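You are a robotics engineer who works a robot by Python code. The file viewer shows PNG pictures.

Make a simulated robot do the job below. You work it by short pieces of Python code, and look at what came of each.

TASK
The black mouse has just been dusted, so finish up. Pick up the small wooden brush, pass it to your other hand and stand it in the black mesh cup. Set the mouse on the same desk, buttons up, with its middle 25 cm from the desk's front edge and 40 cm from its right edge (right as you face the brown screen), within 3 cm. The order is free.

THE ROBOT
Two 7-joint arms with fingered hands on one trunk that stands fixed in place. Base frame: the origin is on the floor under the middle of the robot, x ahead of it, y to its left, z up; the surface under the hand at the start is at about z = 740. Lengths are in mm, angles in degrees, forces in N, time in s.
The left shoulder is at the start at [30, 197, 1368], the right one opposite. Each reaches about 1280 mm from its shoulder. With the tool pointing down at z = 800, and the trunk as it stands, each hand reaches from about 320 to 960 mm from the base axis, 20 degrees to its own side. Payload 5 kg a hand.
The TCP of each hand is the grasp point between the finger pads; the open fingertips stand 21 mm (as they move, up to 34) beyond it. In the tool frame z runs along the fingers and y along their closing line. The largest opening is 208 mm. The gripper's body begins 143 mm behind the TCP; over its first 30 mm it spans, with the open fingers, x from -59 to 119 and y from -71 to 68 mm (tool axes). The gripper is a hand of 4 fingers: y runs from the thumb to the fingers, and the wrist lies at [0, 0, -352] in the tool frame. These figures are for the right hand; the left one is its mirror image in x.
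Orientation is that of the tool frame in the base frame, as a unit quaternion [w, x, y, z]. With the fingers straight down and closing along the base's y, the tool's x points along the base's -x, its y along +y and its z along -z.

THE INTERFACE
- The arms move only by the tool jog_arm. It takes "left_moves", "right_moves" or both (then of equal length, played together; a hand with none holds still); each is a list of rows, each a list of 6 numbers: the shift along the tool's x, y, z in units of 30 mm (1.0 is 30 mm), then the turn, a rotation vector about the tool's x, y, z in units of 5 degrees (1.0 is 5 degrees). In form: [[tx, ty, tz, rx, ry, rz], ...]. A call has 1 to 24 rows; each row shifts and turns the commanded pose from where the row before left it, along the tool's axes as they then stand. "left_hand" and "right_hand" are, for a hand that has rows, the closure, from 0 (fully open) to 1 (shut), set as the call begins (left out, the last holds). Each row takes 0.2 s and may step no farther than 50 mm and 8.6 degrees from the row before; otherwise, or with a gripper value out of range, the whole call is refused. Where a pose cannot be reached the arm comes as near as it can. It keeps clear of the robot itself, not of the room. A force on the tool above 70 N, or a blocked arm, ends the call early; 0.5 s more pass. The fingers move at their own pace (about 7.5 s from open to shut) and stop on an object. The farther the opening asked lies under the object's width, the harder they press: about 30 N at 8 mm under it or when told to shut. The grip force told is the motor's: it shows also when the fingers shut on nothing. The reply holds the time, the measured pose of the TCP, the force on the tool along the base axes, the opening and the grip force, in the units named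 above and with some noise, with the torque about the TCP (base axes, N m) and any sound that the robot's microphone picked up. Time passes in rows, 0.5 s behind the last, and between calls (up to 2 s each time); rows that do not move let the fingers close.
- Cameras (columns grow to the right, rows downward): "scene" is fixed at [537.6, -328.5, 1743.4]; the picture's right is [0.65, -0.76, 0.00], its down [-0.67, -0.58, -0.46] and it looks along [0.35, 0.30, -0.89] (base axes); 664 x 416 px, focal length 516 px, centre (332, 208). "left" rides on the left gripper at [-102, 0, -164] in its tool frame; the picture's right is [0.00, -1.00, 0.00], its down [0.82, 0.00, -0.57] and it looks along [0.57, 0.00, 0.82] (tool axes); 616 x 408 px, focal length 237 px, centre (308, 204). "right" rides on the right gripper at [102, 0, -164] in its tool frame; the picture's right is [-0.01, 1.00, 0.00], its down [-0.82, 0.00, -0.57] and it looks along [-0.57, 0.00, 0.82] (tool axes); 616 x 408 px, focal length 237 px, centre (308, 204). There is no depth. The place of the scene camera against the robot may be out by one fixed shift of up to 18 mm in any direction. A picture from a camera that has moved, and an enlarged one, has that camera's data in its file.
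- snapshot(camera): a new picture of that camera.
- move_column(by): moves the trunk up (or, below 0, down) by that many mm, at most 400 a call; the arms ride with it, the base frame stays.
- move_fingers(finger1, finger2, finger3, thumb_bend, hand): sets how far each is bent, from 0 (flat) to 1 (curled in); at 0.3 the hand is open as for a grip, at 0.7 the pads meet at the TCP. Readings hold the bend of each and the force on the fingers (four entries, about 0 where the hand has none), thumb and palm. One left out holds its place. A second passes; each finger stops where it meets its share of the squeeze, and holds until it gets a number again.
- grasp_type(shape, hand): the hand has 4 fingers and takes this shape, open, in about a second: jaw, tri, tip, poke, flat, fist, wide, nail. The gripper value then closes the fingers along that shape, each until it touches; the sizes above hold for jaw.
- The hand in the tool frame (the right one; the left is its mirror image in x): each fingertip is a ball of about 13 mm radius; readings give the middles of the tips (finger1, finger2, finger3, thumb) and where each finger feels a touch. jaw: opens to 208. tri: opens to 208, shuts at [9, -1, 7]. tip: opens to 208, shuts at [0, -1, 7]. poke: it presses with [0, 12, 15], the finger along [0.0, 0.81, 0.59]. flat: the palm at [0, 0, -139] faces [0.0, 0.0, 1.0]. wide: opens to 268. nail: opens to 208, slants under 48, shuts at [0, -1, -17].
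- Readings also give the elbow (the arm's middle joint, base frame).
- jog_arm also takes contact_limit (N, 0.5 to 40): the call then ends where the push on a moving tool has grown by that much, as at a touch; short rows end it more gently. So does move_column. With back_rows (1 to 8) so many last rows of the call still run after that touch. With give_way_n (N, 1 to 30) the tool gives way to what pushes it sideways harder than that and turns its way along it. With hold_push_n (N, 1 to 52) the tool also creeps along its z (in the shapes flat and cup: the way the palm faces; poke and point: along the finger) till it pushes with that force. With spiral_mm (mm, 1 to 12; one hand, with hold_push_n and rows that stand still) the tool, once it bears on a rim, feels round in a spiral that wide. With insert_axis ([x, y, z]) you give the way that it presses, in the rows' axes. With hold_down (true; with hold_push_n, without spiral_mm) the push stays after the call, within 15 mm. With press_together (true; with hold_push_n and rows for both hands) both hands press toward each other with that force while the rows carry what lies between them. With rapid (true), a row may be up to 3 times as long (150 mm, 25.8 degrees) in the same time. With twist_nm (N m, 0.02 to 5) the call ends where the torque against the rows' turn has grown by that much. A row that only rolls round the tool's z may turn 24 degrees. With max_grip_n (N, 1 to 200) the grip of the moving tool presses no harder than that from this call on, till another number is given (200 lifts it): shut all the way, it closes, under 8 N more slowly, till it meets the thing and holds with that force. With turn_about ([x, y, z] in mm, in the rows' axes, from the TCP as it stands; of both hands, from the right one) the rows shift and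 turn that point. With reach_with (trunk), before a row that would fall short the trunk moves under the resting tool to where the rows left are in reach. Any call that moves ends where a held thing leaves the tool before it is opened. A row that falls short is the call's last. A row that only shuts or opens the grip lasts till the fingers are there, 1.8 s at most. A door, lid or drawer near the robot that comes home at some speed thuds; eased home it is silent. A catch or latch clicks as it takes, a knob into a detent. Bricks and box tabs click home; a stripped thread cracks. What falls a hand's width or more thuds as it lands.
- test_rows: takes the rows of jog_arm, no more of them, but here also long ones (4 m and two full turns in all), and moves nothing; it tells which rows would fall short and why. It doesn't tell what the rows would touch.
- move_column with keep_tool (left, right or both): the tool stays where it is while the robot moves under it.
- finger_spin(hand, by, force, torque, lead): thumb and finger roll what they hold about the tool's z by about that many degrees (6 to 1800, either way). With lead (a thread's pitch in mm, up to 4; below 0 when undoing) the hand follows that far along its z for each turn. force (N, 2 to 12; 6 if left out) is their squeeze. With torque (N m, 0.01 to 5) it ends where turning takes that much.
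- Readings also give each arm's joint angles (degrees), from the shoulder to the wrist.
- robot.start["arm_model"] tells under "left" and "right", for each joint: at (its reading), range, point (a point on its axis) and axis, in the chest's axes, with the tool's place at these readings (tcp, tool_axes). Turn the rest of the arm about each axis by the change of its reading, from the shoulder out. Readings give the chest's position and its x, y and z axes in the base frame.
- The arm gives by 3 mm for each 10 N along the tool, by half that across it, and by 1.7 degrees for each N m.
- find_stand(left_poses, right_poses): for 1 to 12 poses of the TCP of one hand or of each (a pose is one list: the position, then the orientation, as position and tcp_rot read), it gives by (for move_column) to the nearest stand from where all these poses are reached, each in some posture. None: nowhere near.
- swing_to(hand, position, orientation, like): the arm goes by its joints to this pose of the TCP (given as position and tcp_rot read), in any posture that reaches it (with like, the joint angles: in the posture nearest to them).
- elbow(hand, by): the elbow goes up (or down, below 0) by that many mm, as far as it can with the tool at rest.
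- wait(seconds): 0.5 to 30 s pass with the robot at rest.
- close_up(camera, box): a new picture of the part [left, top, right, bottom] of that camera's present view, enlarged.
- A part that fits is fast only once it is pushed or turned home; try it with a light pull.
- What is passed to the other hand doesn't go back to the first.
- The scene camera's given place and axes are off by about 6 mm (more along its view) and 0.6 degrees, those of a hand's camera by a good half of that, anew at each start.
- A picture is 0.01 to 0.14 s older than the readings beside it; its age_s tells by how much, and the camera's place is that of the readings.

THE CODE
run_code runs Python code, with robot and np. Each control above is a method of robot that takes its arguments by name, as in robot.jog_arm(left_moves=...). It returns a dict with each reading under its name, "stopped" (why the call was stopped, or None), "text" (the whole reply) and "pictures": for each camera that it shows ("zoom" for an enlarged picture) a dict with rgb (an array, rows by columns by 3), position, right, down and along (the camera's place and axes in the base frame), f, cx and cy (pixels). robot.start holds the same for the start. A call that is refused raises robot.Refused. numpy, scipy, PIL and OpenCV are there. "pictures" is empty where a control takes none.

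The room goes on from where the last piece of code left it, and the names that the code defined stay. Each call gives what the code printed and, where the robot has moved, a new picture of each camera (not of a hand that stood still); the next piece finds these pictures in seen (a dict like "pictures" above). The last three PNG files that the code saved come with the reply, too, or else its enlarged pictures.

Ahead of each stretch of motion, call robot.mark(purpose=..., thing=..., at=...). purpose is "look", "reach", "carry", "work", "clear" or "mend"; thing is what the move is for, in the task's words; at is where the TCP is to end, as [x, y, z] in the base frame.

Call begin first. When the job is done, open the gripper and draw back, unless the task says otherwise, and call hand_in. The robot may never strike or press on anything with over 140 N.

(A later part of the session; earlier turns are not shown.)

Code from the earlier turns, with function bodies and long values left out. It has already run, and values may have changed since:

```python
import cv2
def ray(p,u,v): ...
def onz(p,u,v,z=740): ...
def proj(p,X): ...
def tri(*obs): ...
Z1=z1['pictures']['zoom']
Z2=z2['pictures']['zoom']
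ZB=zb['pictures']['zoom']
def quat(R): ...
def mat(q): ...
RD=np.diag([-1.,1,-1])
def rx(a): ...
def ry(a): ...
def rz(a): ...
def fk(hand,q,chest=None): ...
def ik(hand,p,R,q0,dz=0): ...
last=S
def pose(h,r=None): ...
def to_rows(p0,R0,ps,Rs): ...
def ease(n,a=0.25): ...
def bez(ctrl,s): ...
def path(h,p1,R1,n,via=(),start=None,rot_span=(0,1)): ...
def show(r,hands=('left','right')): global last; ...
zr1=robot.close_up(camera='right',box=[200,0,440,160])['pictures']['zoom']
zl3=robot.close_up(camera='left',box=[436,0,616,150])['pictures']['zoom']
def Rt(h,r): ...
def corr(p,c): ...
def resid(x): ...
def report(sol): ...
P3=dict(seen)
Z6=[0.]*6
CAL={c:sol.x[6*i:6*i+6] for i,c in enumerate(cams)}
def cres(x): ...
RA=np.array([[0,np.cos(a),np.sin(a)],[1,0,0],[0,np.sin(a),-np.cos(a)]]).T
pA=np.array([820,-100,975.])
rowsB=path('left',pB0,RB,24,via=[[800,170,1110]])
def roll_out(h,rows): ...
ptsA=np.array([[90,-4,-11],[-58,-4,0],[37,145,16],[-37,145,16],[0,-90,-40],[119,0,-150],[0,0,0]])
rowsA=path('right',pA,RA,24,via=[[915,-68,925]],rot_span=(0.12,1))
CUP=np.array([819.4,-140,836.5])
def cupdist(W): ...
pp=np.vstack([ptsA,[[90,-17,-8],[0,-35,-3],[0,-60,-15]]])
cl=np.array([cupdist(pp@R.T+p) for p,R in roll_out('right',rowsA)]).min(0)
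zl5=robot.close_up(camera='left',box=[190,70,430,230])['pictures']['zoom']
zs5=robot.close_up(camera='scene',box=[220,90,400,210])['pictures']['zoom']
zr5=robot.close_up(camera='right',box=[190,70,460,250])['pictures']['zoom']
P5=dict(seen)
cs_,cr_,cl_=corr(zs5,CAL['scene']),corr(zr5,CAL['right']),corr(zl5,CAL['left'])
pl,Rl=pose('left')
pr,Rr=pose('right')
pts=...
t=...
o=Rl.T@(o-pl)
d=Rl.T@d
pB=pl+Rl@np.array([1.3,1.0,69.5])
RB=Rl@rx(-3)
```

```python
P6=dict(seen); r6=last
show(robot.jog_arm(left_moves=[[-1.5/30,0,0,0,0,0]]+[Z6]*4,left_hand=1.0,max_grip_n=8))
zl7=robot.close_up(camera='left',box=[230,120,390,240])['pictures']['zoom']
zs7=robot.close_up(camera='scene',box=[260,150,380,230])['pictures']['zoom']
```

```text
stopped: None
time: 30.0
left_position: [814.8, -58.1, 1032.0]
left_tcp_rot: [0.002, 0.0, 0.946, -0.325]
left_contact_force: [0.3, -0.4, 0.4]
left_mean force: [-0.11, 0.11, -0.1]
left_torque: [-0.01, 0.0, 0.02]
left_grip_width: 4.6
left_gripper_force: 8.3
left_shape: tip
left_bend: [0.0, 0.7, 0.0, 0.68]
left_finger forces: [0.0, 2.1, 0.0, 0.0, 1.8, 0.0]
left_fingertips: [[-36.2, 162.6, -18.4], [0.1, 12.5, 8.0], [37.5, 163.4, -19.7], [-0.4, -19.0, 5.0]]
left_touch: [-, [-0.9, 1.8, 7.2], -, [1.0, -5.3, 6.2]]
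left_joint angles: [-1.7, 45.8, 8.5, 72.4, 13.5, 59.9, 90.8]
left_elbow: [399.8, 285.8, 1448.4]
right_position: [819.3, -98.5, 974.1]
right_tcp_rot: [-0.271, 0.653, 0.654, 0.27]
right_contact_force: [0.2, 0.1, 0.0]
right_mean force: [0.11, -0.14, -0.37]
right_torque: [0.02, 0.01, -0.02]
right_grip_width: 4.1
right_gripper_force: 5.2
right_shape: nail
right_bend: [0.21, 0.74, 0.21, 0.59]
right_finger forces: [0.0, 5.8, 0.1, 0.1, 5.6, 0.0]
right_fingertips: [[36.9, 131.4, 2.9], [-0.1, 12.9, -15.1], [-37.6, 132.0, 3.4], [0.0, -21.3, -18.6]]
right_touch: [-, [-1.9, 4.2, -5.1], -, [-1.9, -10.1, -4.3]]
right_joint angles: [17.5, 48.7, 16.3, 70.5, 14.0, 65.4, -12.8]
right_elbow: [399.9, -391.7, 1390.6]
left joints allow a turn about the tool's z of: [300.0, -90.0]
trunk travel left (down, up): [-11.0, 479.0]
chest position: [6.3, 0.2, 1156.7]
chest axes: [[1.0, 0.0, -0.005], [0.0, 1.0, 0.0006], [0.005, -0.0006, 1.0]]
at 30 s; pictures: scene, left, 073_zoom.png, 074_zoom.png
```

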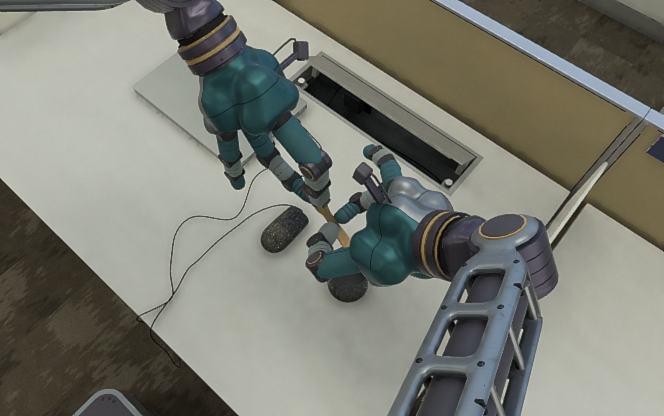

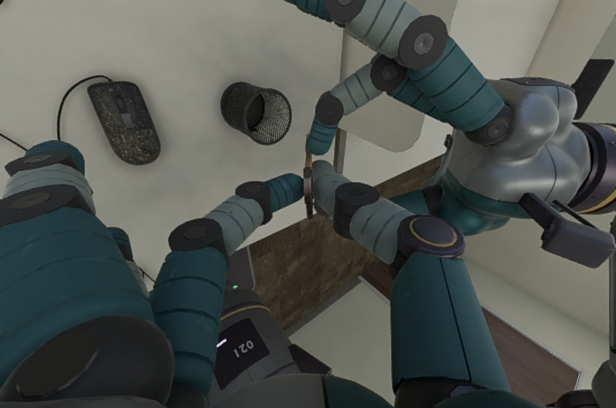

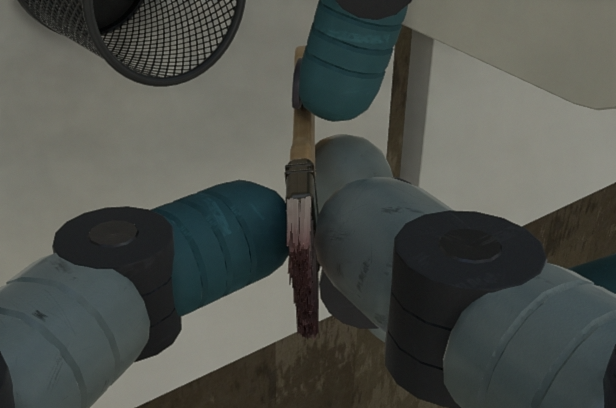

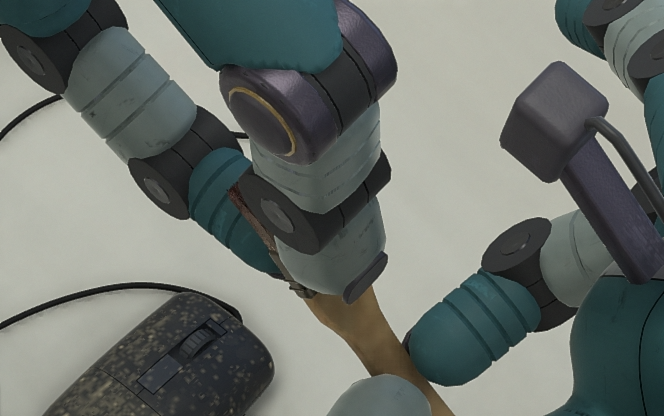

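```python
r=robot.wait(seconds=0.5); last=r
print(r['left_finger forces'],r['left_touch'],r['left_grip_width'])
assert min(r['left_finger forces'][1],r['left_finger forces'][4])>4.5
pr,Rr=pose('right'); park=np.array([790,-370,1110.])
rows=[Z6]*4+path('right',park,Rr,14,via=[pr+Rr@np.array([-10,0,-130])])
t=robot.test_rows(right_moves=rows)['text'];print(t); assert t.startswith('every row')
robot.mark(purpose='clear',thing='small wooden brush',at=park.tolist())
show(robot.jog_arm(right_moves=rows,right_hand=0.7))
zl8=robot.close_up(camera='left',box=[230,120,390,240])['pictures']['zoom']
zs8=robot.close_up(camera='scene',box=[260,160,410,260])['pictures']['zoom']
```

```text
[0.0, 6.2, 0.1, 0.0, 5.8, 0.0] [None, [-1.5, 2.9, 8.2], None, [0.7, -5.4, 5.3]] 4.9
right max step 29.1 0.0
every row is in reach
right fingertips at the last pose, as now bent (base frame): [[920.0, -342.0, 1135.0], [802.0, -381.0, 1121.0], [921.0, -395.0, 1082.0], [768.0, -383.0, 1123.0]]
stopped: None
time: 36.6
left_position: [814.8, -58.6, 1031.8]
left_tcp_rot: [0.002, -0.001, 0.946, -0.324]
left_contact_force: [-0.6, -0.4, 0.0]
left_torque: [0.01, 0.03, -0.01]
left_grip_width: 4.9
left_gripper_force: 8.0
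left_shape: tip
left_bend: [0.25, 0.7, 0.25, 0.68]
left_finger forces: [0.0, 6.0, 0.0, 0.0, 5.9, 0.0]
left_fingertips: [[-37.2, 125.5, 5.3], [-0.1, 12.3, 8.4], [37.9, 124.4, 5.3], [-0.2, -17.9, 5.1]]
left_touch: [-, [-1.5, 2.0, 8.0], -, [1.0, -5.1, 4.7]]
left_joint angles: [-1.6, 45.8, 8.5, 72.4, 13.5, 60.0, 90.7]
left_elbow: [399.8, 285.8, 1448.4]
right_position: [789.0, -369.8, 1110.2]
right_tcp_rot: [-0.271, 0.653, 0.654, 0.27]
right_contact_force: [-0.6, 0.3, -0.3]
right_torque: [-0.03, -0.03, 0.03]
right_grip_width: 62.6
right_gripper_force: 0.1
right_shape: nail
right_bend: [0.0, 0.6, 0.0, 0.5]
right_finger forces: [0.0, 0.0, 0.0, 0.0, 0.0, 0.1]
right_fingertips: [[37.0, 164.0, -19.8], [0.1, 44.5, -1.5], [-37.3, 164.1, -20.0], [-0.4, -46.1, -4.2]]
right_joint angles: [28.8, 47.3, 14.6, 43.1, 13.2, 98.2, -17.3]
right_elbow: [367.9, -461.3, 1376.3]
right joints allow a turn about the tool's z of: [200.0, -170.0]
trunk travel left (down, up): [-11.0, 479.0]
chest position: [6.6, -1.7, 1156.7]
chest axes: [[1.0, 0.0, -0.0049], [0.0, 1.0, 0.0014], [0.0049, -0.0014, 1.0]]
at 37 s; pictures: scene, right, 079_zoom.png, 080_zoom.png
```

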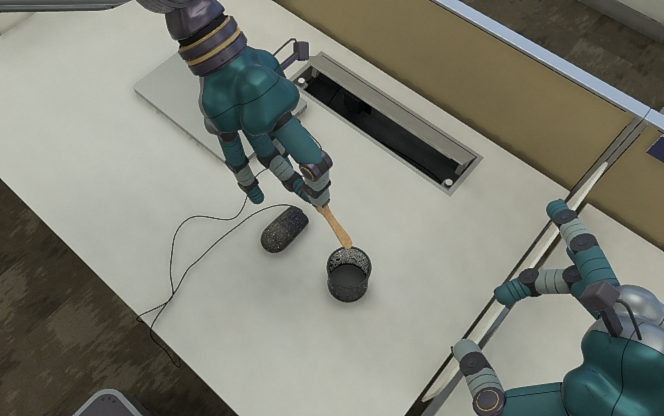

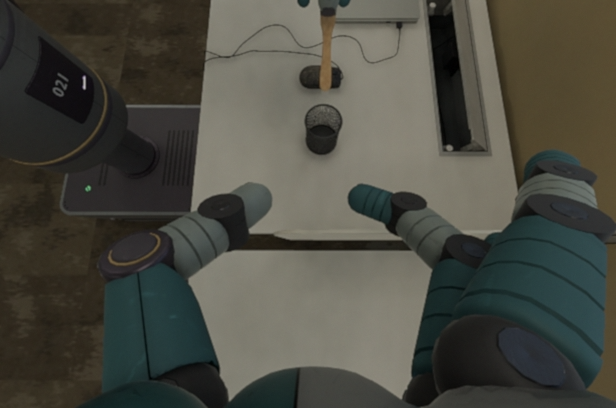

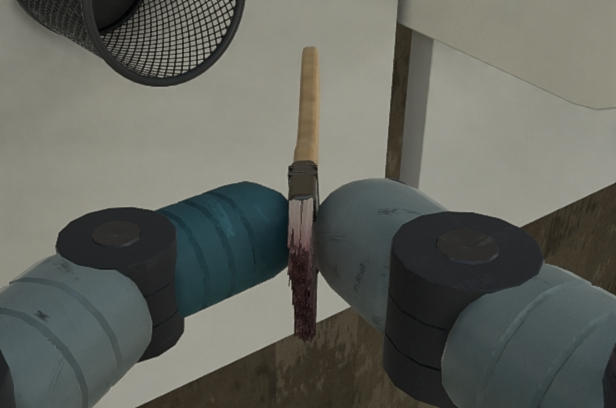

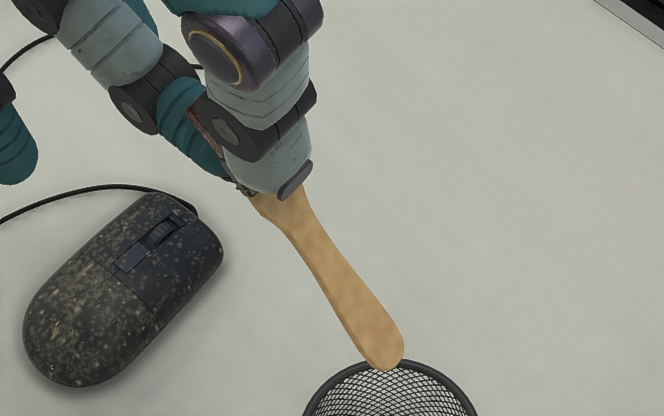

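```python
P8=dict(seen); r8=last
zr8=robot.close_up(camera='right',box=[200,0,450,165])['pictures']['zoom']
pl,Rl=pose('left')
X,e=tri((corr(zl8,CAL['left']),310,49),(corr(zs8,CAL['scene']),389,368),(corr(P8['right'],CAL['right']),325.5,90))
END=Rl.T@(X-pl); print(X,e,END)
print('cup check',proj(corr(P8['right'],CAL['right']),CUP))
RC=rx(-4)@RD
goal_end=np.array([CUP[0],CUP[1]+7,768.])
pC=goal_end-RC@END
rows=path('left',pC,RC,20,via=[[pC[0],pC[1]+5,1020],[pC[0],pC[1],990]],rot_span=(0,0.7))
print(pC,robot.test_rows(left_moves=rows)['text'])
for p,R in roll_out('left',rows): print(p,p+R@END)
```

```text
[ 816.5 -141.   934. ] [5.7 3.4 2.6] [ -1.2  -5.1 127.7]
cup check [324.7 120.3]
left max step 11.1 3.2
[ 818.2 -119.   895.1] every row is in reach
left fingertips at the last pose, as now bent (base frame): [[855.0, 5.0, 881.0], [818.0, -108.0, 886.0], [781.0, 5.0, 881.0], [818.0, -138.0, 891.0]]
[ 814.9  -59.7 1031.6] [ 816.6 -141.5  933.3]
[ 815.1  -62.9 1030.8] [ 816.8 -143.1  931.2]
[ 815.4  -68.3 1029.4] [ 817.1 -145.6  927.6]
[ 815.8  -75.7 1027. ] [ 817.5 -148.9  922.2]
[ 816.4  -84.8 1022.9] [ 818.  -152.6  914.6]
[ 816.9  -94.  1016.8] [ 818.5 -155.7  904.8]
[ 817.4 -101.7 1008.8] [ 818.9 -157.   893.5]
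[ 817.7 -107.5  999.3] [ 819.1 -156.2  881.1]
[ 817.9 -111.5  989. ] [ 819.3 -153.5  868.2]
[ 818.  -114.2  978.2] [ 819.4 -149.4  855.3]
[ 818.1 -116.   967.2] [ 819.4 -144.2  842.5]
[ 818.2 -117.2  956.2] [ 819.4 -138.4  830.1]
[ 818.2 -118.   945.1] [ 819.4 -132.   818. ]
[ 818.2 -118.5  934. ] [ 819.4 -132.5  806.9]
[ 818.2 -118.8  922.9] [ 819.4 -132.8  795.8]
[ 818.2 -118.9  912.9] [ 819.4 -132.9  785.8]
[ 818.2 -119.   905.1] [ 819.4 -133.   778. ]
[ 818.2 -119.   899.5] [ 819.4 -133.   772.4]
[ 818.2 -119.   896.2] [ 819.4 -133.   769.1]
[ 818.2 -119.   895.1] [ 819.4 -133.   768. ]
at 37 s; pictures: scene, 082_zoom.png
```

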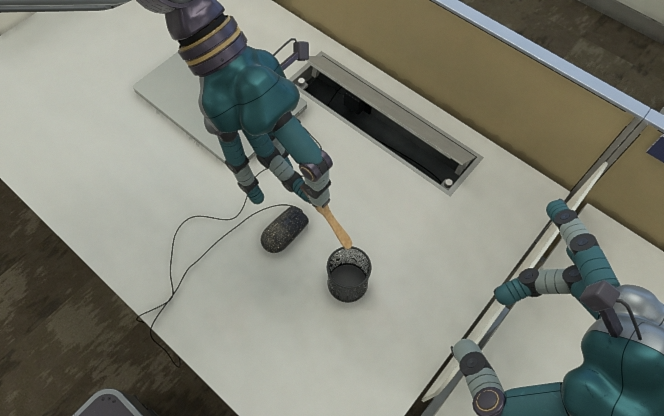

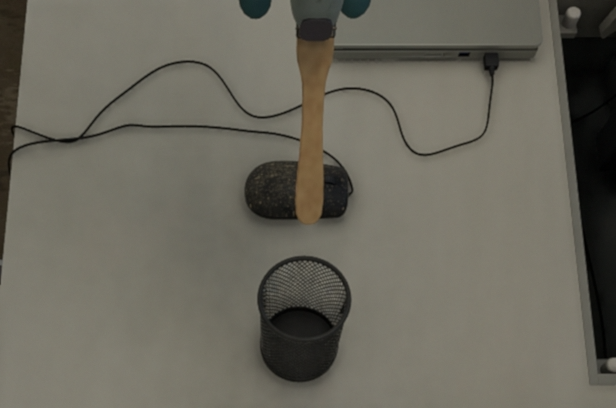

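```python
END=np.array([1.5,-4.5,122.])
RC=rx(-3)@RD
pC=np.array([CUP[0]-1,CUP[1]+7,764.])-RC@END
rows=path('left',pC,RC,16,via=[[pC[0],pC[1]+5,1020],[pC[0],pC[1],990]],rot_span=(0,0.62))
robot.mark(purpose='carry',thing='small wooden brush',at=(pC-[0,0,19]).tolist())
show(robot.jog_arm(left_moves=rows),['left'])
zl9=robot.close_up(camera='left',box=[200,90,420,240])['pictures']['zoom']
zs9=robot.close_up(camera='scene',box=[280,215,420,310])['pictures']['zoom']
zr9=robot.close_up(camera='right',box=[255,70,395,162])['pictures']['zoom']
```

```text
left max step 14.9 4.7
stopped: None
time: 40.1
left_position: [819.8, -123.5, 886.0]
left_tcp_rot: [0.0, 0.0, 1.0, -0.028]
left_contact_force: [-0.8, 0.0, 0.8]
left_torque: [-0.02, 0.0, 0.01]
left_grip_width: 4.9
left_gripper_force: 7.8
left_shape: tip
left_bend: [0.25, 0.7, 0.25, 0.68]
left_finger forces: [0.1, 6.0, 0.0, 0.0, 6.0, 0.1]
left_fingertips: [[-36.8, 125.4, 5.8], [-0.1, 12.3, 8.4], [36.3, 124.4, 6.3], [-0.2, -17.9, 5.1]]
left_touch: [-, [-1.6, 1.9, 8.2], -, [0.7, -5.7, 5.1]]
left_joint angles: [-26.2, 63.5, -9.9, 59.2, -7.6, 63.7, 114.9]
left_elbow: [434.9, 77.3, 1388.1]
left joints allow a turn about the tool's z of: [310.0, -80.0]
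trunk travel left (down, up): [-11.0, 479.0]
chest position: [6.0, -2.1, 1155.8]
chest axes: [[1.0, 0.0, -0.0049], [0.0, 1.0, 0.0023], [0.0049, -0.0023, 1.0]]
at 40 s; pictures: scene, left, 086_zoom.png, 087_zoom.png, 088_zoom.png
```

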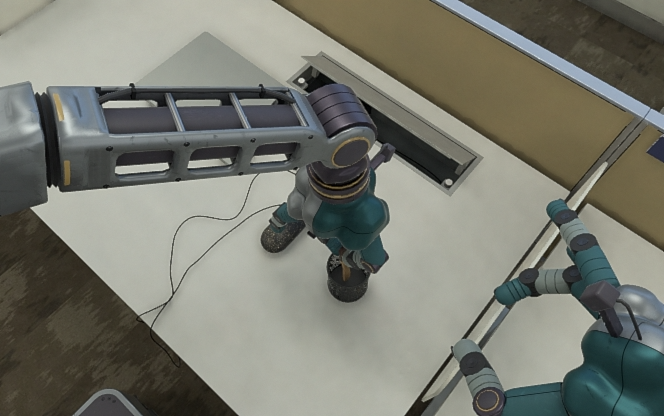

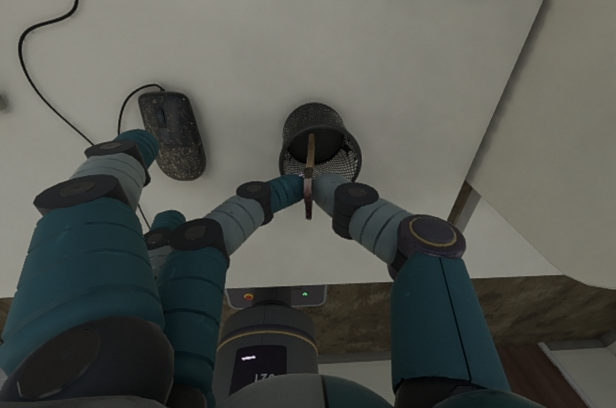

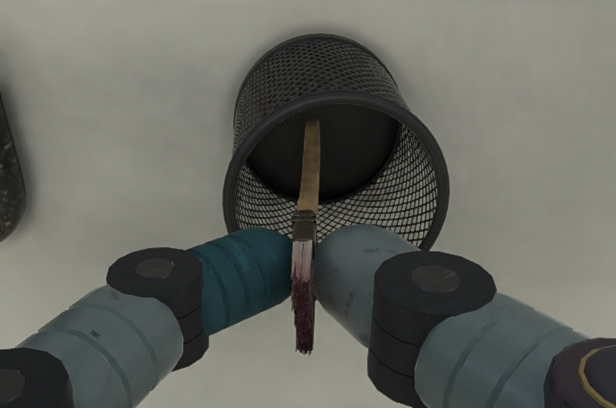

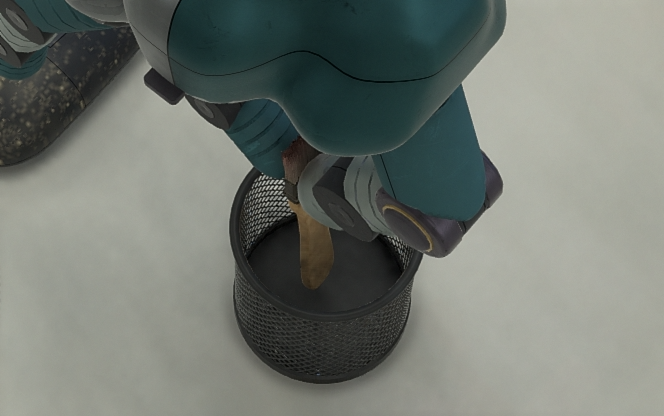

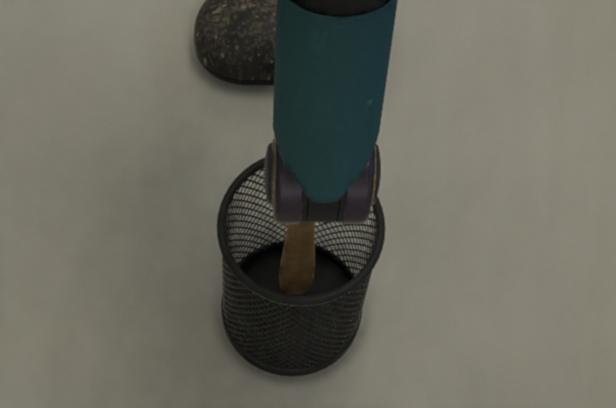

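```python
P9=dict(seen); r9=last
p,R=pose('left')
rows=[[*map(float,R.T@np.array([0,0,-d])/30),0,0,0] for d in [4,5,4,3,2,2,1.5,1.5,1.5]]
show(robot.jog_arm(left_moves=rows,contact_limit=1.5),['left'])
zl10=robot.close_up(camera='left',box=[200,90,420,240])['pictures']['zoom']
zs10=robot.close_up(camera='scene',box=[280,215,420,310])['pictures']['zoom']
```

```text
stopped: stopped in row 6 (left hand): the force on the tool changed by as much as was asked; the commanded pose now lies on the row's line, as far along as the tool got
time: 41.8
left_position: [818.9, -122.3, 871.1]
left_tcp_rot: [0.0, 0.0, 1.0, -0.028]
left_contact_force: [-0.1, -0.2, 0.6]
left_torque: [0.03, -0.04, 0.01]
left_grip_width: 4.4
left_gripper_force: 8.0
left_shape: tip
left_bend: [0.25, 0.7, 0.25, 0.68]
left_finger forces: [0.1, 6.1, 0.0, 0.0, 6.1, 0.1]
left_fingertips: [[-36.9, 124.0, 5.7], [0.4, 13.5, 8.8], [36.8, 124.4, 6.3], [-0.2, -17.9, 5.1]]
left_touch: [-, [-0.8, 2.4, 7.9], -, [0.7, -4.8, 6.2]]
left_joint angles: [-25.3, 64.1, -8.8, 59.8, -8.7, 62.4, 115.4]
left_elbow: [439.0, 77.4, 1382.7]
left joints allow a turn about the tool's z of: [310.0, -80.0]
trunk travel left (down, up): [-10.0, 480.0]
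chest position: [6.1, -2.1, 1156.3]
chest axes: [[1.0, 0.0, -0.005], [0.0, 1.0, 0.0023], [0.005, -0.0023, 1.0]]
stopped in row 6 (left hand): the force on the tool changed by as much as was asked; the commanded pose now lies on the row's line, as far along as the tool got
at 42 s; pictures: scene, left, 091_zoom.png, 092_zoom.png
```

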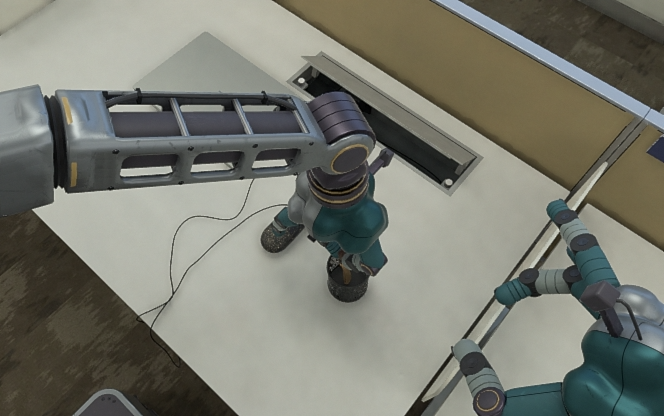

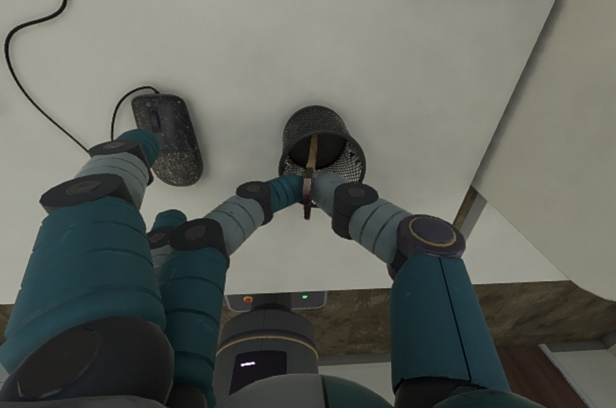

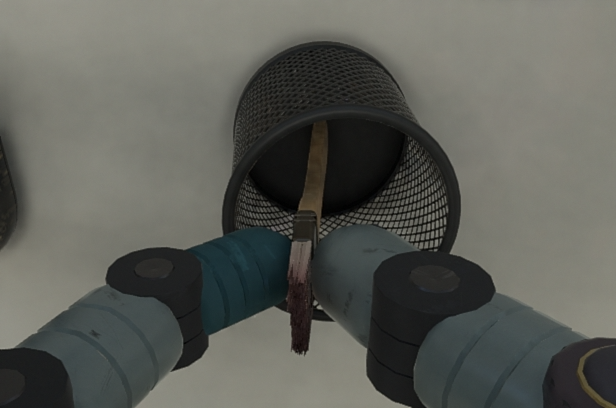

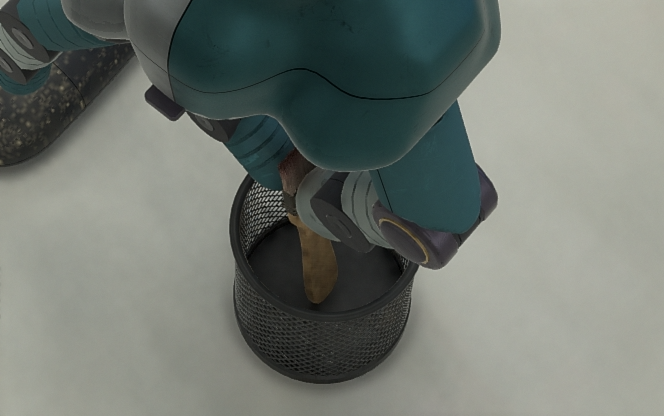

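```python
P10=dict(seen); r10=last
robot.mark(purpose='clear',thing='small wooden brush',at=list(map(float,pose('left')[0])))
show(robot.jog_arm(left_moves=[Z6]*8,left_hand=0.6),['left'])
zl11=robot.close_up(camera='left',box=[200,90,420,240])['pictures']['zoom']
zs11=robot.close_up(camera='scene',box=[280,215,420,310])['pictures']['zoom']
zm11=robot.close_up(camera='left',box=[80,75,260,195])['pictures']['zoom']
```

```text
stopped: None
time: 45.0
left_position: [818.9, -122.4, 871.2]
left_tcp_rot: [0.001, 0.0, 1.0, -0.028]
left_contact_force: [-0.3, 0.5, -0.5]
left_mean force: [-0.22, 0.11, 0.04]
left_torque: [0.01, -0.03, -0.01]
left_grip_width: 82.6
left_gripper_force: 0.0
left_shape: tip
left_bend: [0.0, 0.54, 0.01, 0.54]
left_finger forces: [0.0, 0.0, 0.0, 0.0, 0.0, 0.1]
left_fingertips: [[-37.1, 163.8, -20.4], [1.1, 54.1, 8.0], [36.9, 160.9, -16.7], [-0.5, -57.0, 5.7]]
left_joint angles: [-25.4, 64.1, -8.8, 59.8, -8.7, 62.4, 115.5]
left_elbow: [436.9, 80.1, 1382.0]
left joints allow a turn about the tool's z of: [310.0, -80.0]
trunk travel left (down, up): [-10.0, 480.0]
chest position: [6.1, -2.1, 1156.3]
chest axes: [[1.0, 0.0, -0.005], [0.0, 1.0, 0.0023], [0.005, -0.0023, 1.0]]
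at 45 s; pictures: scene, left, 095_zoom.png, 096_zoom.png, 097_zoom.png
```

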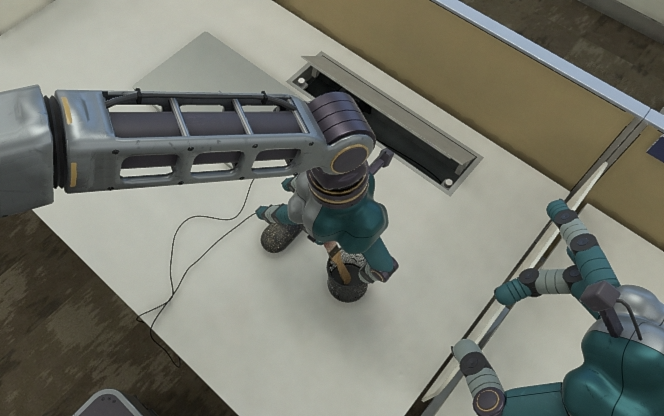

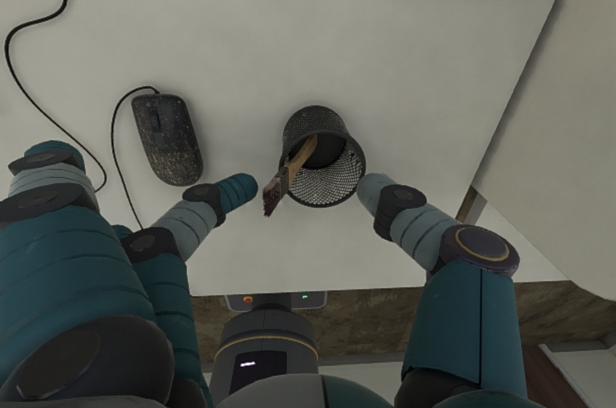

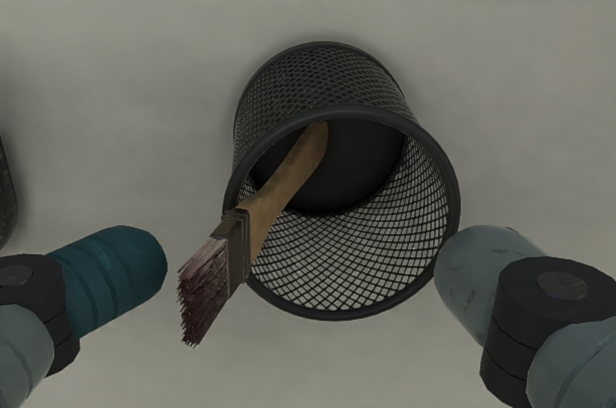

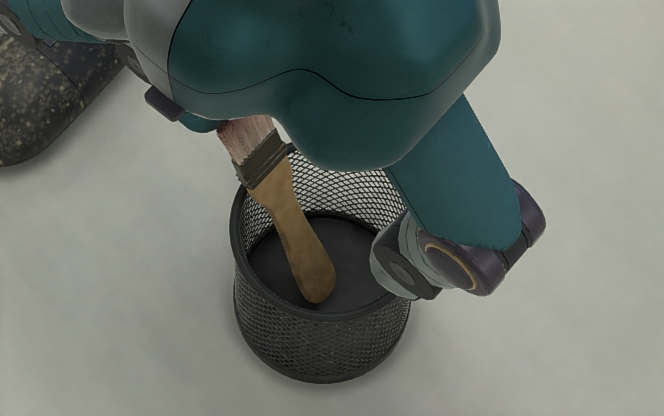

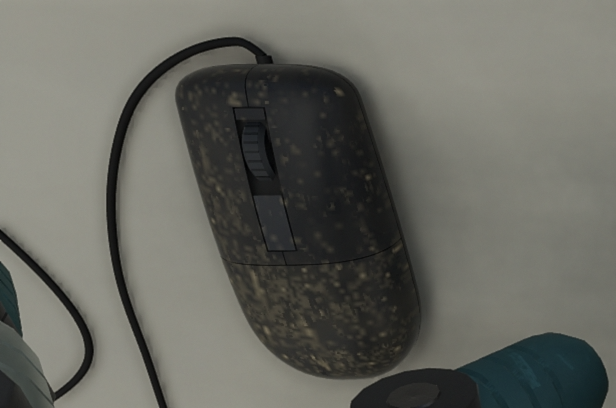

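```python
P11=dict(seen); r11=last
cl=corr(P11['left'],CAL['left']); cr=corr(P8['right'],CAL['right']); cr5=corr(P5['right'],CAL['right'])
print('front L',onz(cl,192,295.5),onz(cl,300,292),onz(cl,450,289))
print('right L',onz(cl,555,0),onz(cl,512,95),onz(cl,470,187),onz(cl,453,225))
print('front R',onz(cr,210,0),onz(cr,193,210),onz(cr5,166,0),onz(cr5,135,232))
print('right R',onz(cr,255,234),onz(cr,490,231))
cm=corr(zm11,CAL['left']); c1=corr(Z1,CAL['scene']); c3=corr(zl3,CAL['left']); c8=corr(zs8,CAL['scene'])
print('btn rear corners',tri((cm,268,251),(c3,394,260),(c8,114,262)),tri((cm,296,250),(c3,414,260),(c8,127,273)))
print('slot front corners',tri((cm,233,107),(c3,432,148),(c8,172,212)),tri((cm,264,108),(c3,453,148),(c8,185,222)))
print('brush top',tri((corr(zl11,CAL['left']),180,272),(corr(zs11,CAL['scene']),262,105)),tri((corr(zl11,CAL['left']),188,345),(corr(zs11,CAL['scene']),219,127)))
# visual hull
views=[(zm11,'left'),(Z1,'scene'),(zl3,'left'),(Z2,'left'),(ZB,'right'),(P6['left'],'left'),(zr1,'right'),(P3['right'],'right')]
xs=np.arange(745,890,1.);ys=np.arange(-15,85,1.);zs_=np.arange(741,785,2.)
G=np.stack(np.meshgrid(xs,ys,zs_,indexing='ij'),-1).reshape(-1,3); keep=np.ones(len(G),bool)
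tiles=[]
for pic,c in views:
    g=cv2.GaussianBlur(cv2.cvtColor(pic['rgb'],cv2.COLOR_RGB2GRAY),(3,3),0); m=(g<0.55*np.percentile(g,85)).astype(np.uint8)
    from scipy.ndimage import binary_fill_holes
    m=binary_fill_holes(cv2.morphologyEx(m,cv2.MORPH_CLOSE,np.ones((7,7))))
    uv=np.round(proj(corr(pic,CAL[c]),G)).astype(int); ok=(uv[:,0]>=0)&(uv[:,0]<m.shape[1])&(uv[:,1]>=0)&(uv[:,1]<m.shape[0])
    keep[ok]&=m[uv[ok,1],uv[ok,0]]
H=keep.reshape(len(xs),len(ys),len(zs_))
for k in range(0,len(zs_),2):
    i,j=np.nonzero(H[:,:,k])
    if len(i): jj=np.nonzero(H[70,:,k])[0]; print(zs_[k],xs[i.min()],xs[i.max()],ys[j.min()],ys[j.max()],'at x=815',(ys[jj.min()],ys[jj.max()]) if len(jj) else None, xs[i].mean().round(1))
for i in range(25,130,15):
    jj=np.nonzero(H[i,:,5])[0]
    if len(jj): print(xs[i],ys[jj.min()],ys[jj.max()])
```

```text
front L [505.1  95.7 740. ] [ 501.6 -118.3  740. ] [ 490.1 -436.5  740. ]
right L [ 956.9 -376.8  740. ] [ 870.1 -377.3  740. ] [ 742.3 -377.4  740. ] [ 668.2 -378.   740. ]
front R [499.5 297.4 740. ] [ 505.  -318.9  740. ] [501.4 399.7 740. ] [ 501.6 -109.   740. ]
right R [ 657.3 -376.7  740. ] [1212.2 -370.4  740. ]
btn rear corners (array([821.7,  37.8, 772.4]), array([0.5, 0.3, 0.6])) (array([821.7,  28.8, 772.3]), array([0.5, 0.2, 0.5]))
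slot front corners (array([864.1,  37.9, 763.1]), array([0.5, 0.4, 0.5])) (array([864. ,  28.9, 763.1]), array([0.7, 0.3, 0.8]))
brush top (array([828.8, -92.7, 878.2]), array([1.9, 1.9])) (array([807.7, -90.8, 885.4]), array([1., 1.]))
741.0 763.0 880.0 3.0 67.0 at x=815 (np.float64(4.0), np.float64(60.0)) 819.2
745.0 763.0 878.0 2.0 62.0 at x=815 (np.float64(3.0), np.float64(62.0)) 819.0
749.0 762.0 875.0 3.0 62.0 at x=815 (np.float64(4.0), np.float64(62.0)) 819.2
753.0 763.0 874.0 3.0 62.0 at x=815 (np.float64(4.0), np.float64(61.0)) 819.3
757.0 764.0 872.0 3.0 61.0 at x=815 (np.float64(4.0), np.float64(60.0)) 818.9
761.0 766.0 871.0 6.0 58.0 at x=815 (np.float64(6.0), np.float64(56.0)) 818.5
765.0 769.0 869.0 9.0 56.0 at x=815 (np.float64(10.0), np.float64(52.0)) 818.5
769.0 771.0 866.0 13.0 54.0 at x=815 (np.float64(13.0), np.float64(48.0)) 818.4
773.0 774.0 864.0 17.0 51.0 at x=815 (np.float64(17.0), np.float64(44.0)) 818.1
777.0 777.0 860.0 21.0 49.0 at x=815 (np.float64(21.0), np.float64(40.0)) 817.9
781.0 780.0 852.0 25.0 47.0 at x=815 (np.float64(25.0), np.float64(35.0)) 818.0
770.0 12.0 51.0
785.0 4.0 60.0
800.0 4.0 61.0
815.0 4.0 62.0
830.0 4.0 61.0
845.0 4.0 60.0
860.0 6.0 60.0
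at 45 s; pictures: none, as the robot has not moved
```

```python
pM=np.array([816,34.4,766.])
rows=path('left',pM,RD,22,via=[[819,-116,975],[817,-30,1000],[816,55,975],[816,35,880]],rot_span=(0.2,0.95))
t=robot.test_rows(left_moves=rows)['text'];print(t)
def seg(a,b,n=12): return np.linspace(np.array(a,float),np.array(b,float),n)
handpts=np.vstack([seg([0,-57,6],[0,-83,-74]),seg([0,-83,-74],[0,-55,-143]),seg([0,54,8],[0,95,-60]),seg([0,95,-60],[0,55,-143])])
brushpts=np.vstack([seg([819,-140,748],[829,-91,886]),seg([819,-140,748],[807,-90,886])])
out=[]
for p,R in roll_out('left',rows):
    W=handpts@R.T+p
    out.append([*p,np.linalg.norm(W[:,None]-brushpts[None],axis=2).min()-16,cupdist(W).min()-16])
print(np.array(out))
print('cord',[onz(cm,u,v,742) for u,v in [(113,180),(116,260),(140,340)]])
```

```text
left max step 22.9 0.3
every row is in reach
left fingertips at the last pose, as now bent (base frame): [[854.0, 198.0, 785.0], [817.0, 88.0, 757.0], [780.0, 195.0, 782.0], [817.0, -23.0, 759.0]]
[[ 818.9 -122.3  873.3   14.1   18. ]
 [ 818.9 -121.7  879.5   12.9   24.2]
 [ 818.9 -120.1  889.8   11.2   34.5]
 [ 818.8 -116.5  903.9   14.2   48.6]
 [ 818.7 -109.3  921.1   27.4   65.8]
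 [ 818.5  -96.3  939.8   48.8   84.5]
 [ 818.2  -78.8  954.5   64.2   99. ]
 [ 817.8  -58.   963.7   63.1  107.9]
 [ 817.4  -35.4  966.2   61.4  110.3]
 [ 817.   -13.2  961.    58.5  107.8]
 [ 816.6    5.6  948.2   54.4  101.3]
 [ 816.4   19.2  930.    50.1   91.5]
 [ 816.2   27.8  908.8   48.    80.5]
 [ 816.1   32.6  886.5   46.1   70.3]
 [ 816.1   34.9  863.7   41.5   63. ]
 [ 816.    35.6  840.8   35.2   56.8]
 [ 816.    35.5  818.    28.4   49.6]
 [ 816.    35.   799.3   29.    43.3]
 [ 816.    34.7  784.7   33.2   38.2]
 [ 816.    34.5  774.3   36.6   34.9]
 [ 816.    34.4  768.1   38.3   33.8]
 [ 816.    34.4  766.    39.1   33.6]]
cord [array([836.1,  98.4, 742. ]), array([807. , 110.4, 742. ]), array([774.2, 115.9, 742. ])]
at 45 s; pictures: scene
```

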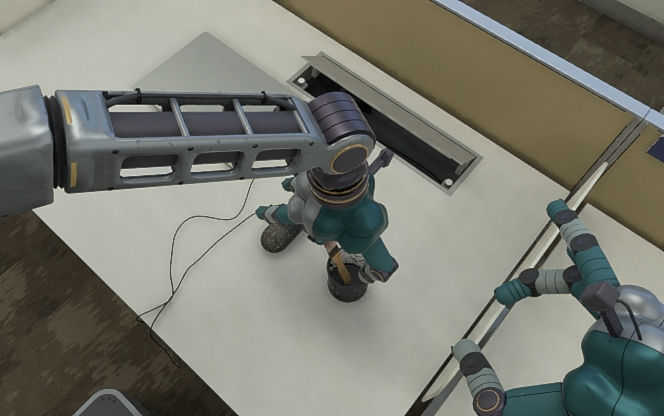

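```python
pM=np.array([816,34.4,766.5])
rows=path('left',pM,RD,20,via=[[819,-112,955],[817,-30,975],[816,55,950],[816,35,870]],rot_span=(0.2,0.95))
print(min(np.linalg.norm((handpts@R.T+p)[:,None]-brushpts[None],axis=2).min()-16 for p,R in roll_out('left',rows)[5:]))
robot.mark(purpose='reach',thing='black mouse',at=pM.tolist())
show(robot.jog_arm(left_moves=rows),['left'])
zl12=robot.close_up(camera='left',box=[190,90,430,250])['pictures']['zoom']
zs12=robot.close_up(camera='scene',box=[230,190,410,310])['pictures']['zoom']
```

```text
left max step 22.8 0.3
28.302935513181993
stopped: None
time: 49.3
left_position: [816.0, 33.6, 765.2]
left_tcp_rot: [-0.002, -0.001, 1.0, 0.001]
left_contact_force: [0.1, 0.0, 0.4]
left_torque: [0.01, 0.03, 0.01]
left_grip_width: 82.7
left_gripper_force: 0.0
left_shape: tip
left_bend: [0.0, 0.54, 0.01, 0.54]
left_finger forces: [0.1, 0.1, 0.0, 0.1, 0.0, 0.0]
left_fingertips: [[-37.1, 163.8, -20.4], [1.1, 54.1, 8.0], [36.9, 160.9, -16.7], [-0.5, -57.0, 5.7]]
left_joint angles: [-17.0, 63.0, -12.3, 70.9, -11.2, 51.1, 108.3]
left_elbow: [458.0, 144.4, 1368.7]
left joints allow a turn about the tool's z of: [310.0, -100.0]
trunk travel left (down, up): [-10.0, 480.0]
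chest position: [6.1, -1.6, 1156.2]
chest axes: [[1.0, 0.0, -0.005], [0.0, 1.0, 0.0019], [0.005, -0.0019, 1.0]]
at 49 s; pictures: scene, left, 102_zoom.png, 103_zoom.png
```

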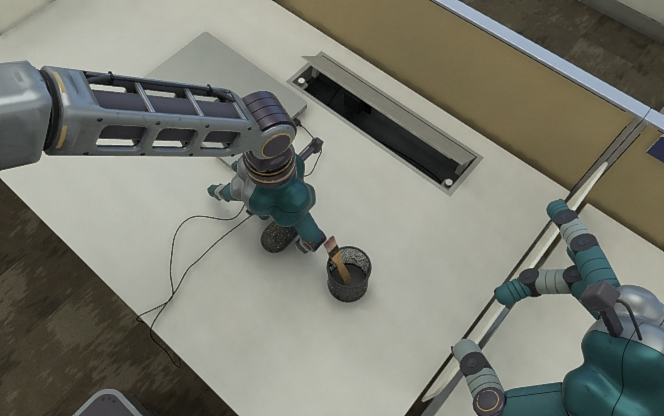

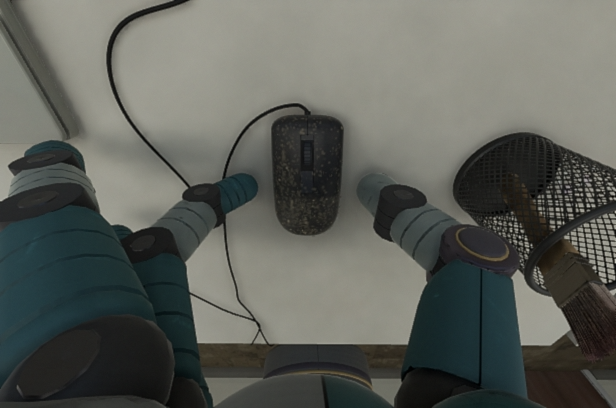

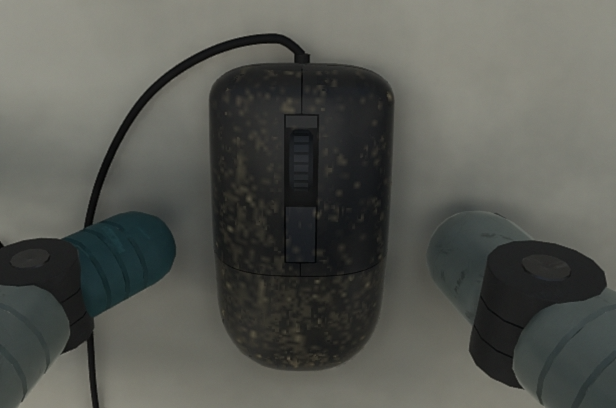

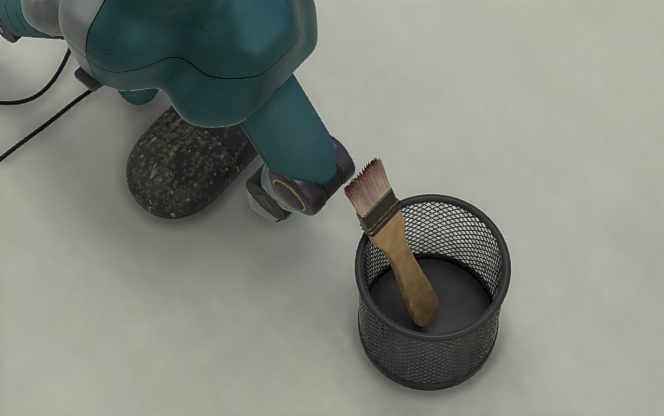

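```python
P12=dict(seen); r12=last
show(robot.jog_arm(left_moves=[Z6]*7,left_hand=0.8,max_grip_n=12),['left'])
zl13=robot.close_up(camera='left',box=[190,90,430,250])['pictures']['zoom']
```

```text
stopped: None
time: 52.0
left_position: [816.1, 33.9, 765.0]
left_tcp_rot: [-0.002, -0.001, 1.0, 0.001]
left_contact_force: [-0.5, -0.3, 0.1]
left_mean force: [-0.04, 0.02, 0.31]
left_torque: [-0.02, -0.04, 0.0]
left_grip_width: 51.5
left_gripper_force: 12.0
left_shape: tip
left_bend: [0.25, 0.61, 0.2, 0.6]
left_finger forces: [0.1, 9.7, 0.0, 0.1, 9.8, 0.0]
left_fingertips: [[-37.1, 124.1, 5.6], [0.1, 37.9, 8.5], [36.8, 131.3, 3.3], [-0.4, -42.5, 4.7]]
left_touch: [-, [-0.3, 26.9, 10.1], -, [0.2, -28.8, 6.4]]
left_joint angles: [-17.0, 63.0, -12.3, 70.9, -11.2, 51.0, 108.3]
left_elbow: [456.2, 143.3, 1363.5]
left joints allow a turn about the tool's z of: [310.0, -100.0]
trunk travel left (down, up): [-10.0, 480.0]
chest position: [6.4, -1.9, 1154.9]
chest axes: [[1.0, 0.0, -0.0051], [0.0, 1.0, 0.0018], [0.0051, -0.0018, 1.0]]
at 52 s; pictures: scene, left, 106_zoom.png
```

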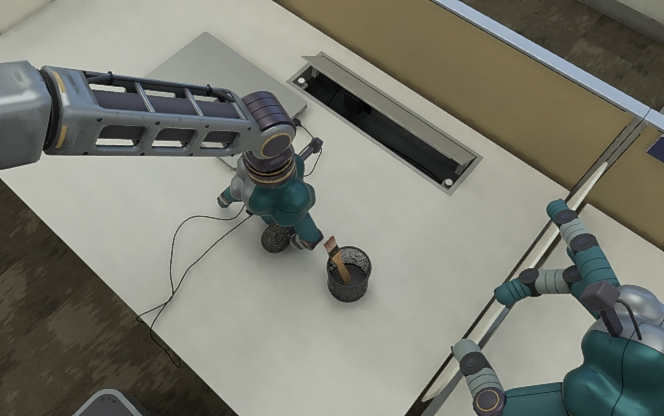

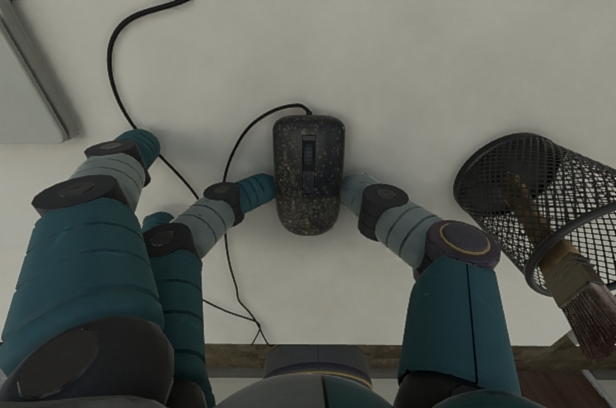

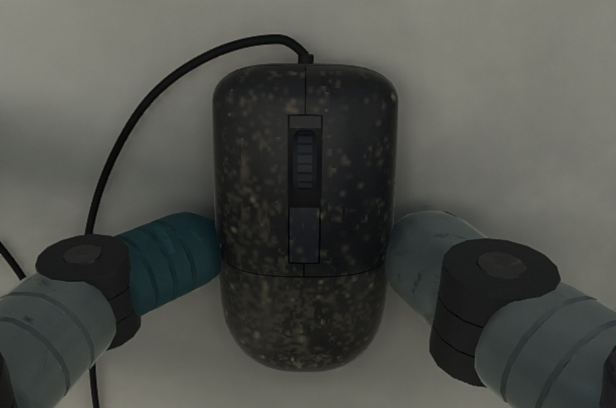

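```python
p,R=pose('left')
goal=np.array([750.,24.7,765])
robot.mark(purpose='carry',thing='black mouse',at=goal.tolist())
show(robot.jog_arm(left_moves=path('left',goal+[0,0,7],R,11,via=[p+[0,0,35],goal+[0,0,35]])),['left'])
zl14=robot.close_up(camera='left',box=[190,90,430,250])['pictures']['zoom']
zr14=robot.close_up(camera='right',box=[235,35,375,127])['pictures']['zoom']
```

```text
left max step 11.0 0.0
stopped: None
time: 54.6
left_position: [749.9, 25.1, 773.2]
left_tcp_rot: [-0.002, -0.001, 1.0, 0.001]
left_contact_force: [-0.3, 0.6, 0.1]
left_torque: [0.0, 0.03, 0.01]
left_grip_width: 51.5
left_gripper_force: 11.1
left_shape: tip
left_bend: [0.25, 0.61, 0.25, 0.6]
left_finger forces: [0.1, 9.6, 0.0, 0.1, 9.7, 0.0]
left_fingertips: [[-37.1, 124.1, 5.6], [0.1, 37.9, 8.5], [37.0, 125.2, 5.1], [-0.4, -42.5, 4.7]]
left_touch: [-, [0.4, 26.5, 9.5], -, [0.4, -29.0, 7.0]]
left_joint angles: [-20.2, 56.7, -12.9, 85.1, -12.6, 43.9, 112.1]
left_elbow: [430.3, 148.1, 1419.9]
left joints allow a turn about the tool's z of: [310.0, -110.0]
trunk travel left (down, up): [-10.0, 480.0]
chest position: [6.1, -1.9, 1155.3]
chest axes: [[1.0, 0.0, -0.0049], [0.0, 1.0, 0.0018], [0.0049, -0.0018, 1.0]]
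at 55 s; pictures: scene, left, 109_zoom.png, 110_zoom.png
```

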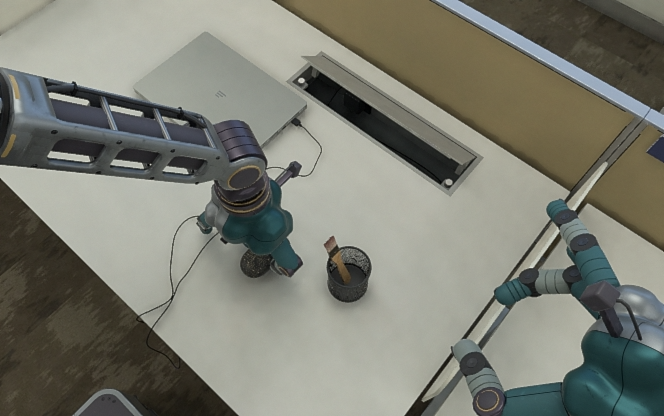

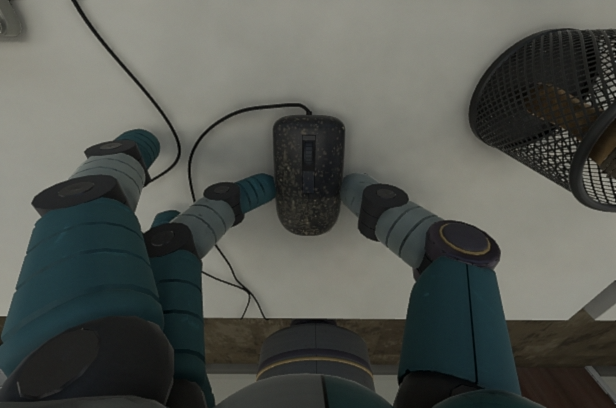

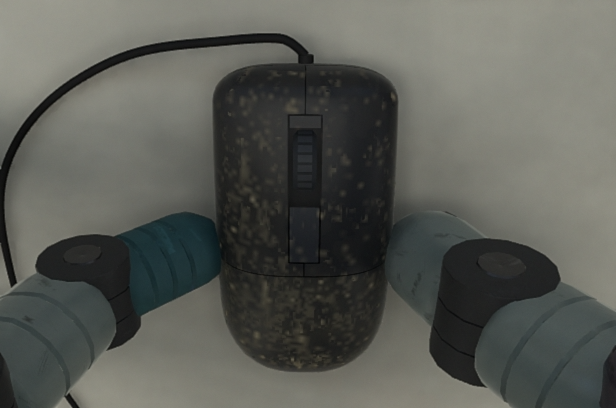

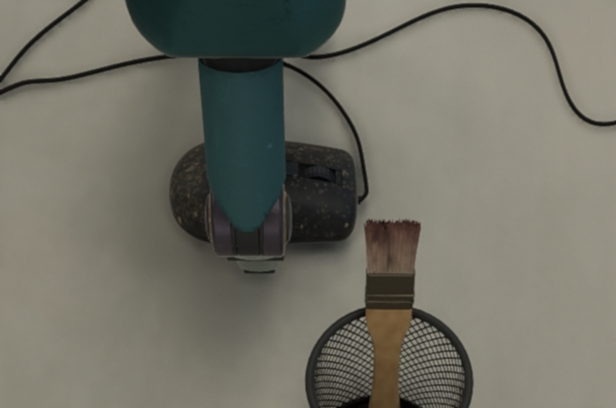

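```python
p,R=pose('left')
rows=[[*map(float,R.T@np.array([0,0,-d])/30),0,0,0] for d in [3,2.5,1.5,1,1,1]]
show(robot.jog_arm(left_moves=rows,contact_limit=2),['left'])
```

```text
stopped: stopped in row 5 (left hand): the force on the tool changed by as much as was asked; the commanded pose now lies on the row's line, as far along as the tool got
time: 56.1
left_position: [750.1, 25.6, 765.4]
left_tcp_rot: [-0.002, -0.001, 1.0, 0.002]
left_contact_force: [0.9, -0.3, -0.7]
left_torque: [0.03, -0.01, 0.03]
left_grip_width: 51.5
left_gripper_force: 12.0
left_shape: tip
left_bend: [0.25, 0.61, 0.25, 0.6]
left_finger forces: [0.0, 9.9, 0.1, 0.0, 9.9, 0.0]
left_fingertips: [[-37.1, 124.1, 5.6], [0.1, 37.9, 8.5], [37.0, 125.2, 5.1], [-0.8, -41.4, 5.3]]
left_touch: [-, [-0.2, 26.8, 9.9], -, [-0.3, -28.4, 6.8]]
left_joint angles: [-20.1, 57.4, -13.0, 84.8, -12.5, 43.5, 112.0]
left_elbow: [431.9, 144.6, 1416.4]
left joints allow a turn about the tool's z of: [310.0, -110.0]
trunk travel left (down, up): [-11.0, 479.0]
chest position: [6.1, -2.0, 1155.3]
chest axes: [[1.0, 0.0, -0.0048], [0.0, 1.0, 0.0019], [0.0048, -0.0019, 1.0]]
stopped in row 5 (left hand): the force on the tool changed by as much as was asked; the commanded pose now lies on the row's line, as far along as the tool got
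at 56 s; pictures: scene, left
```

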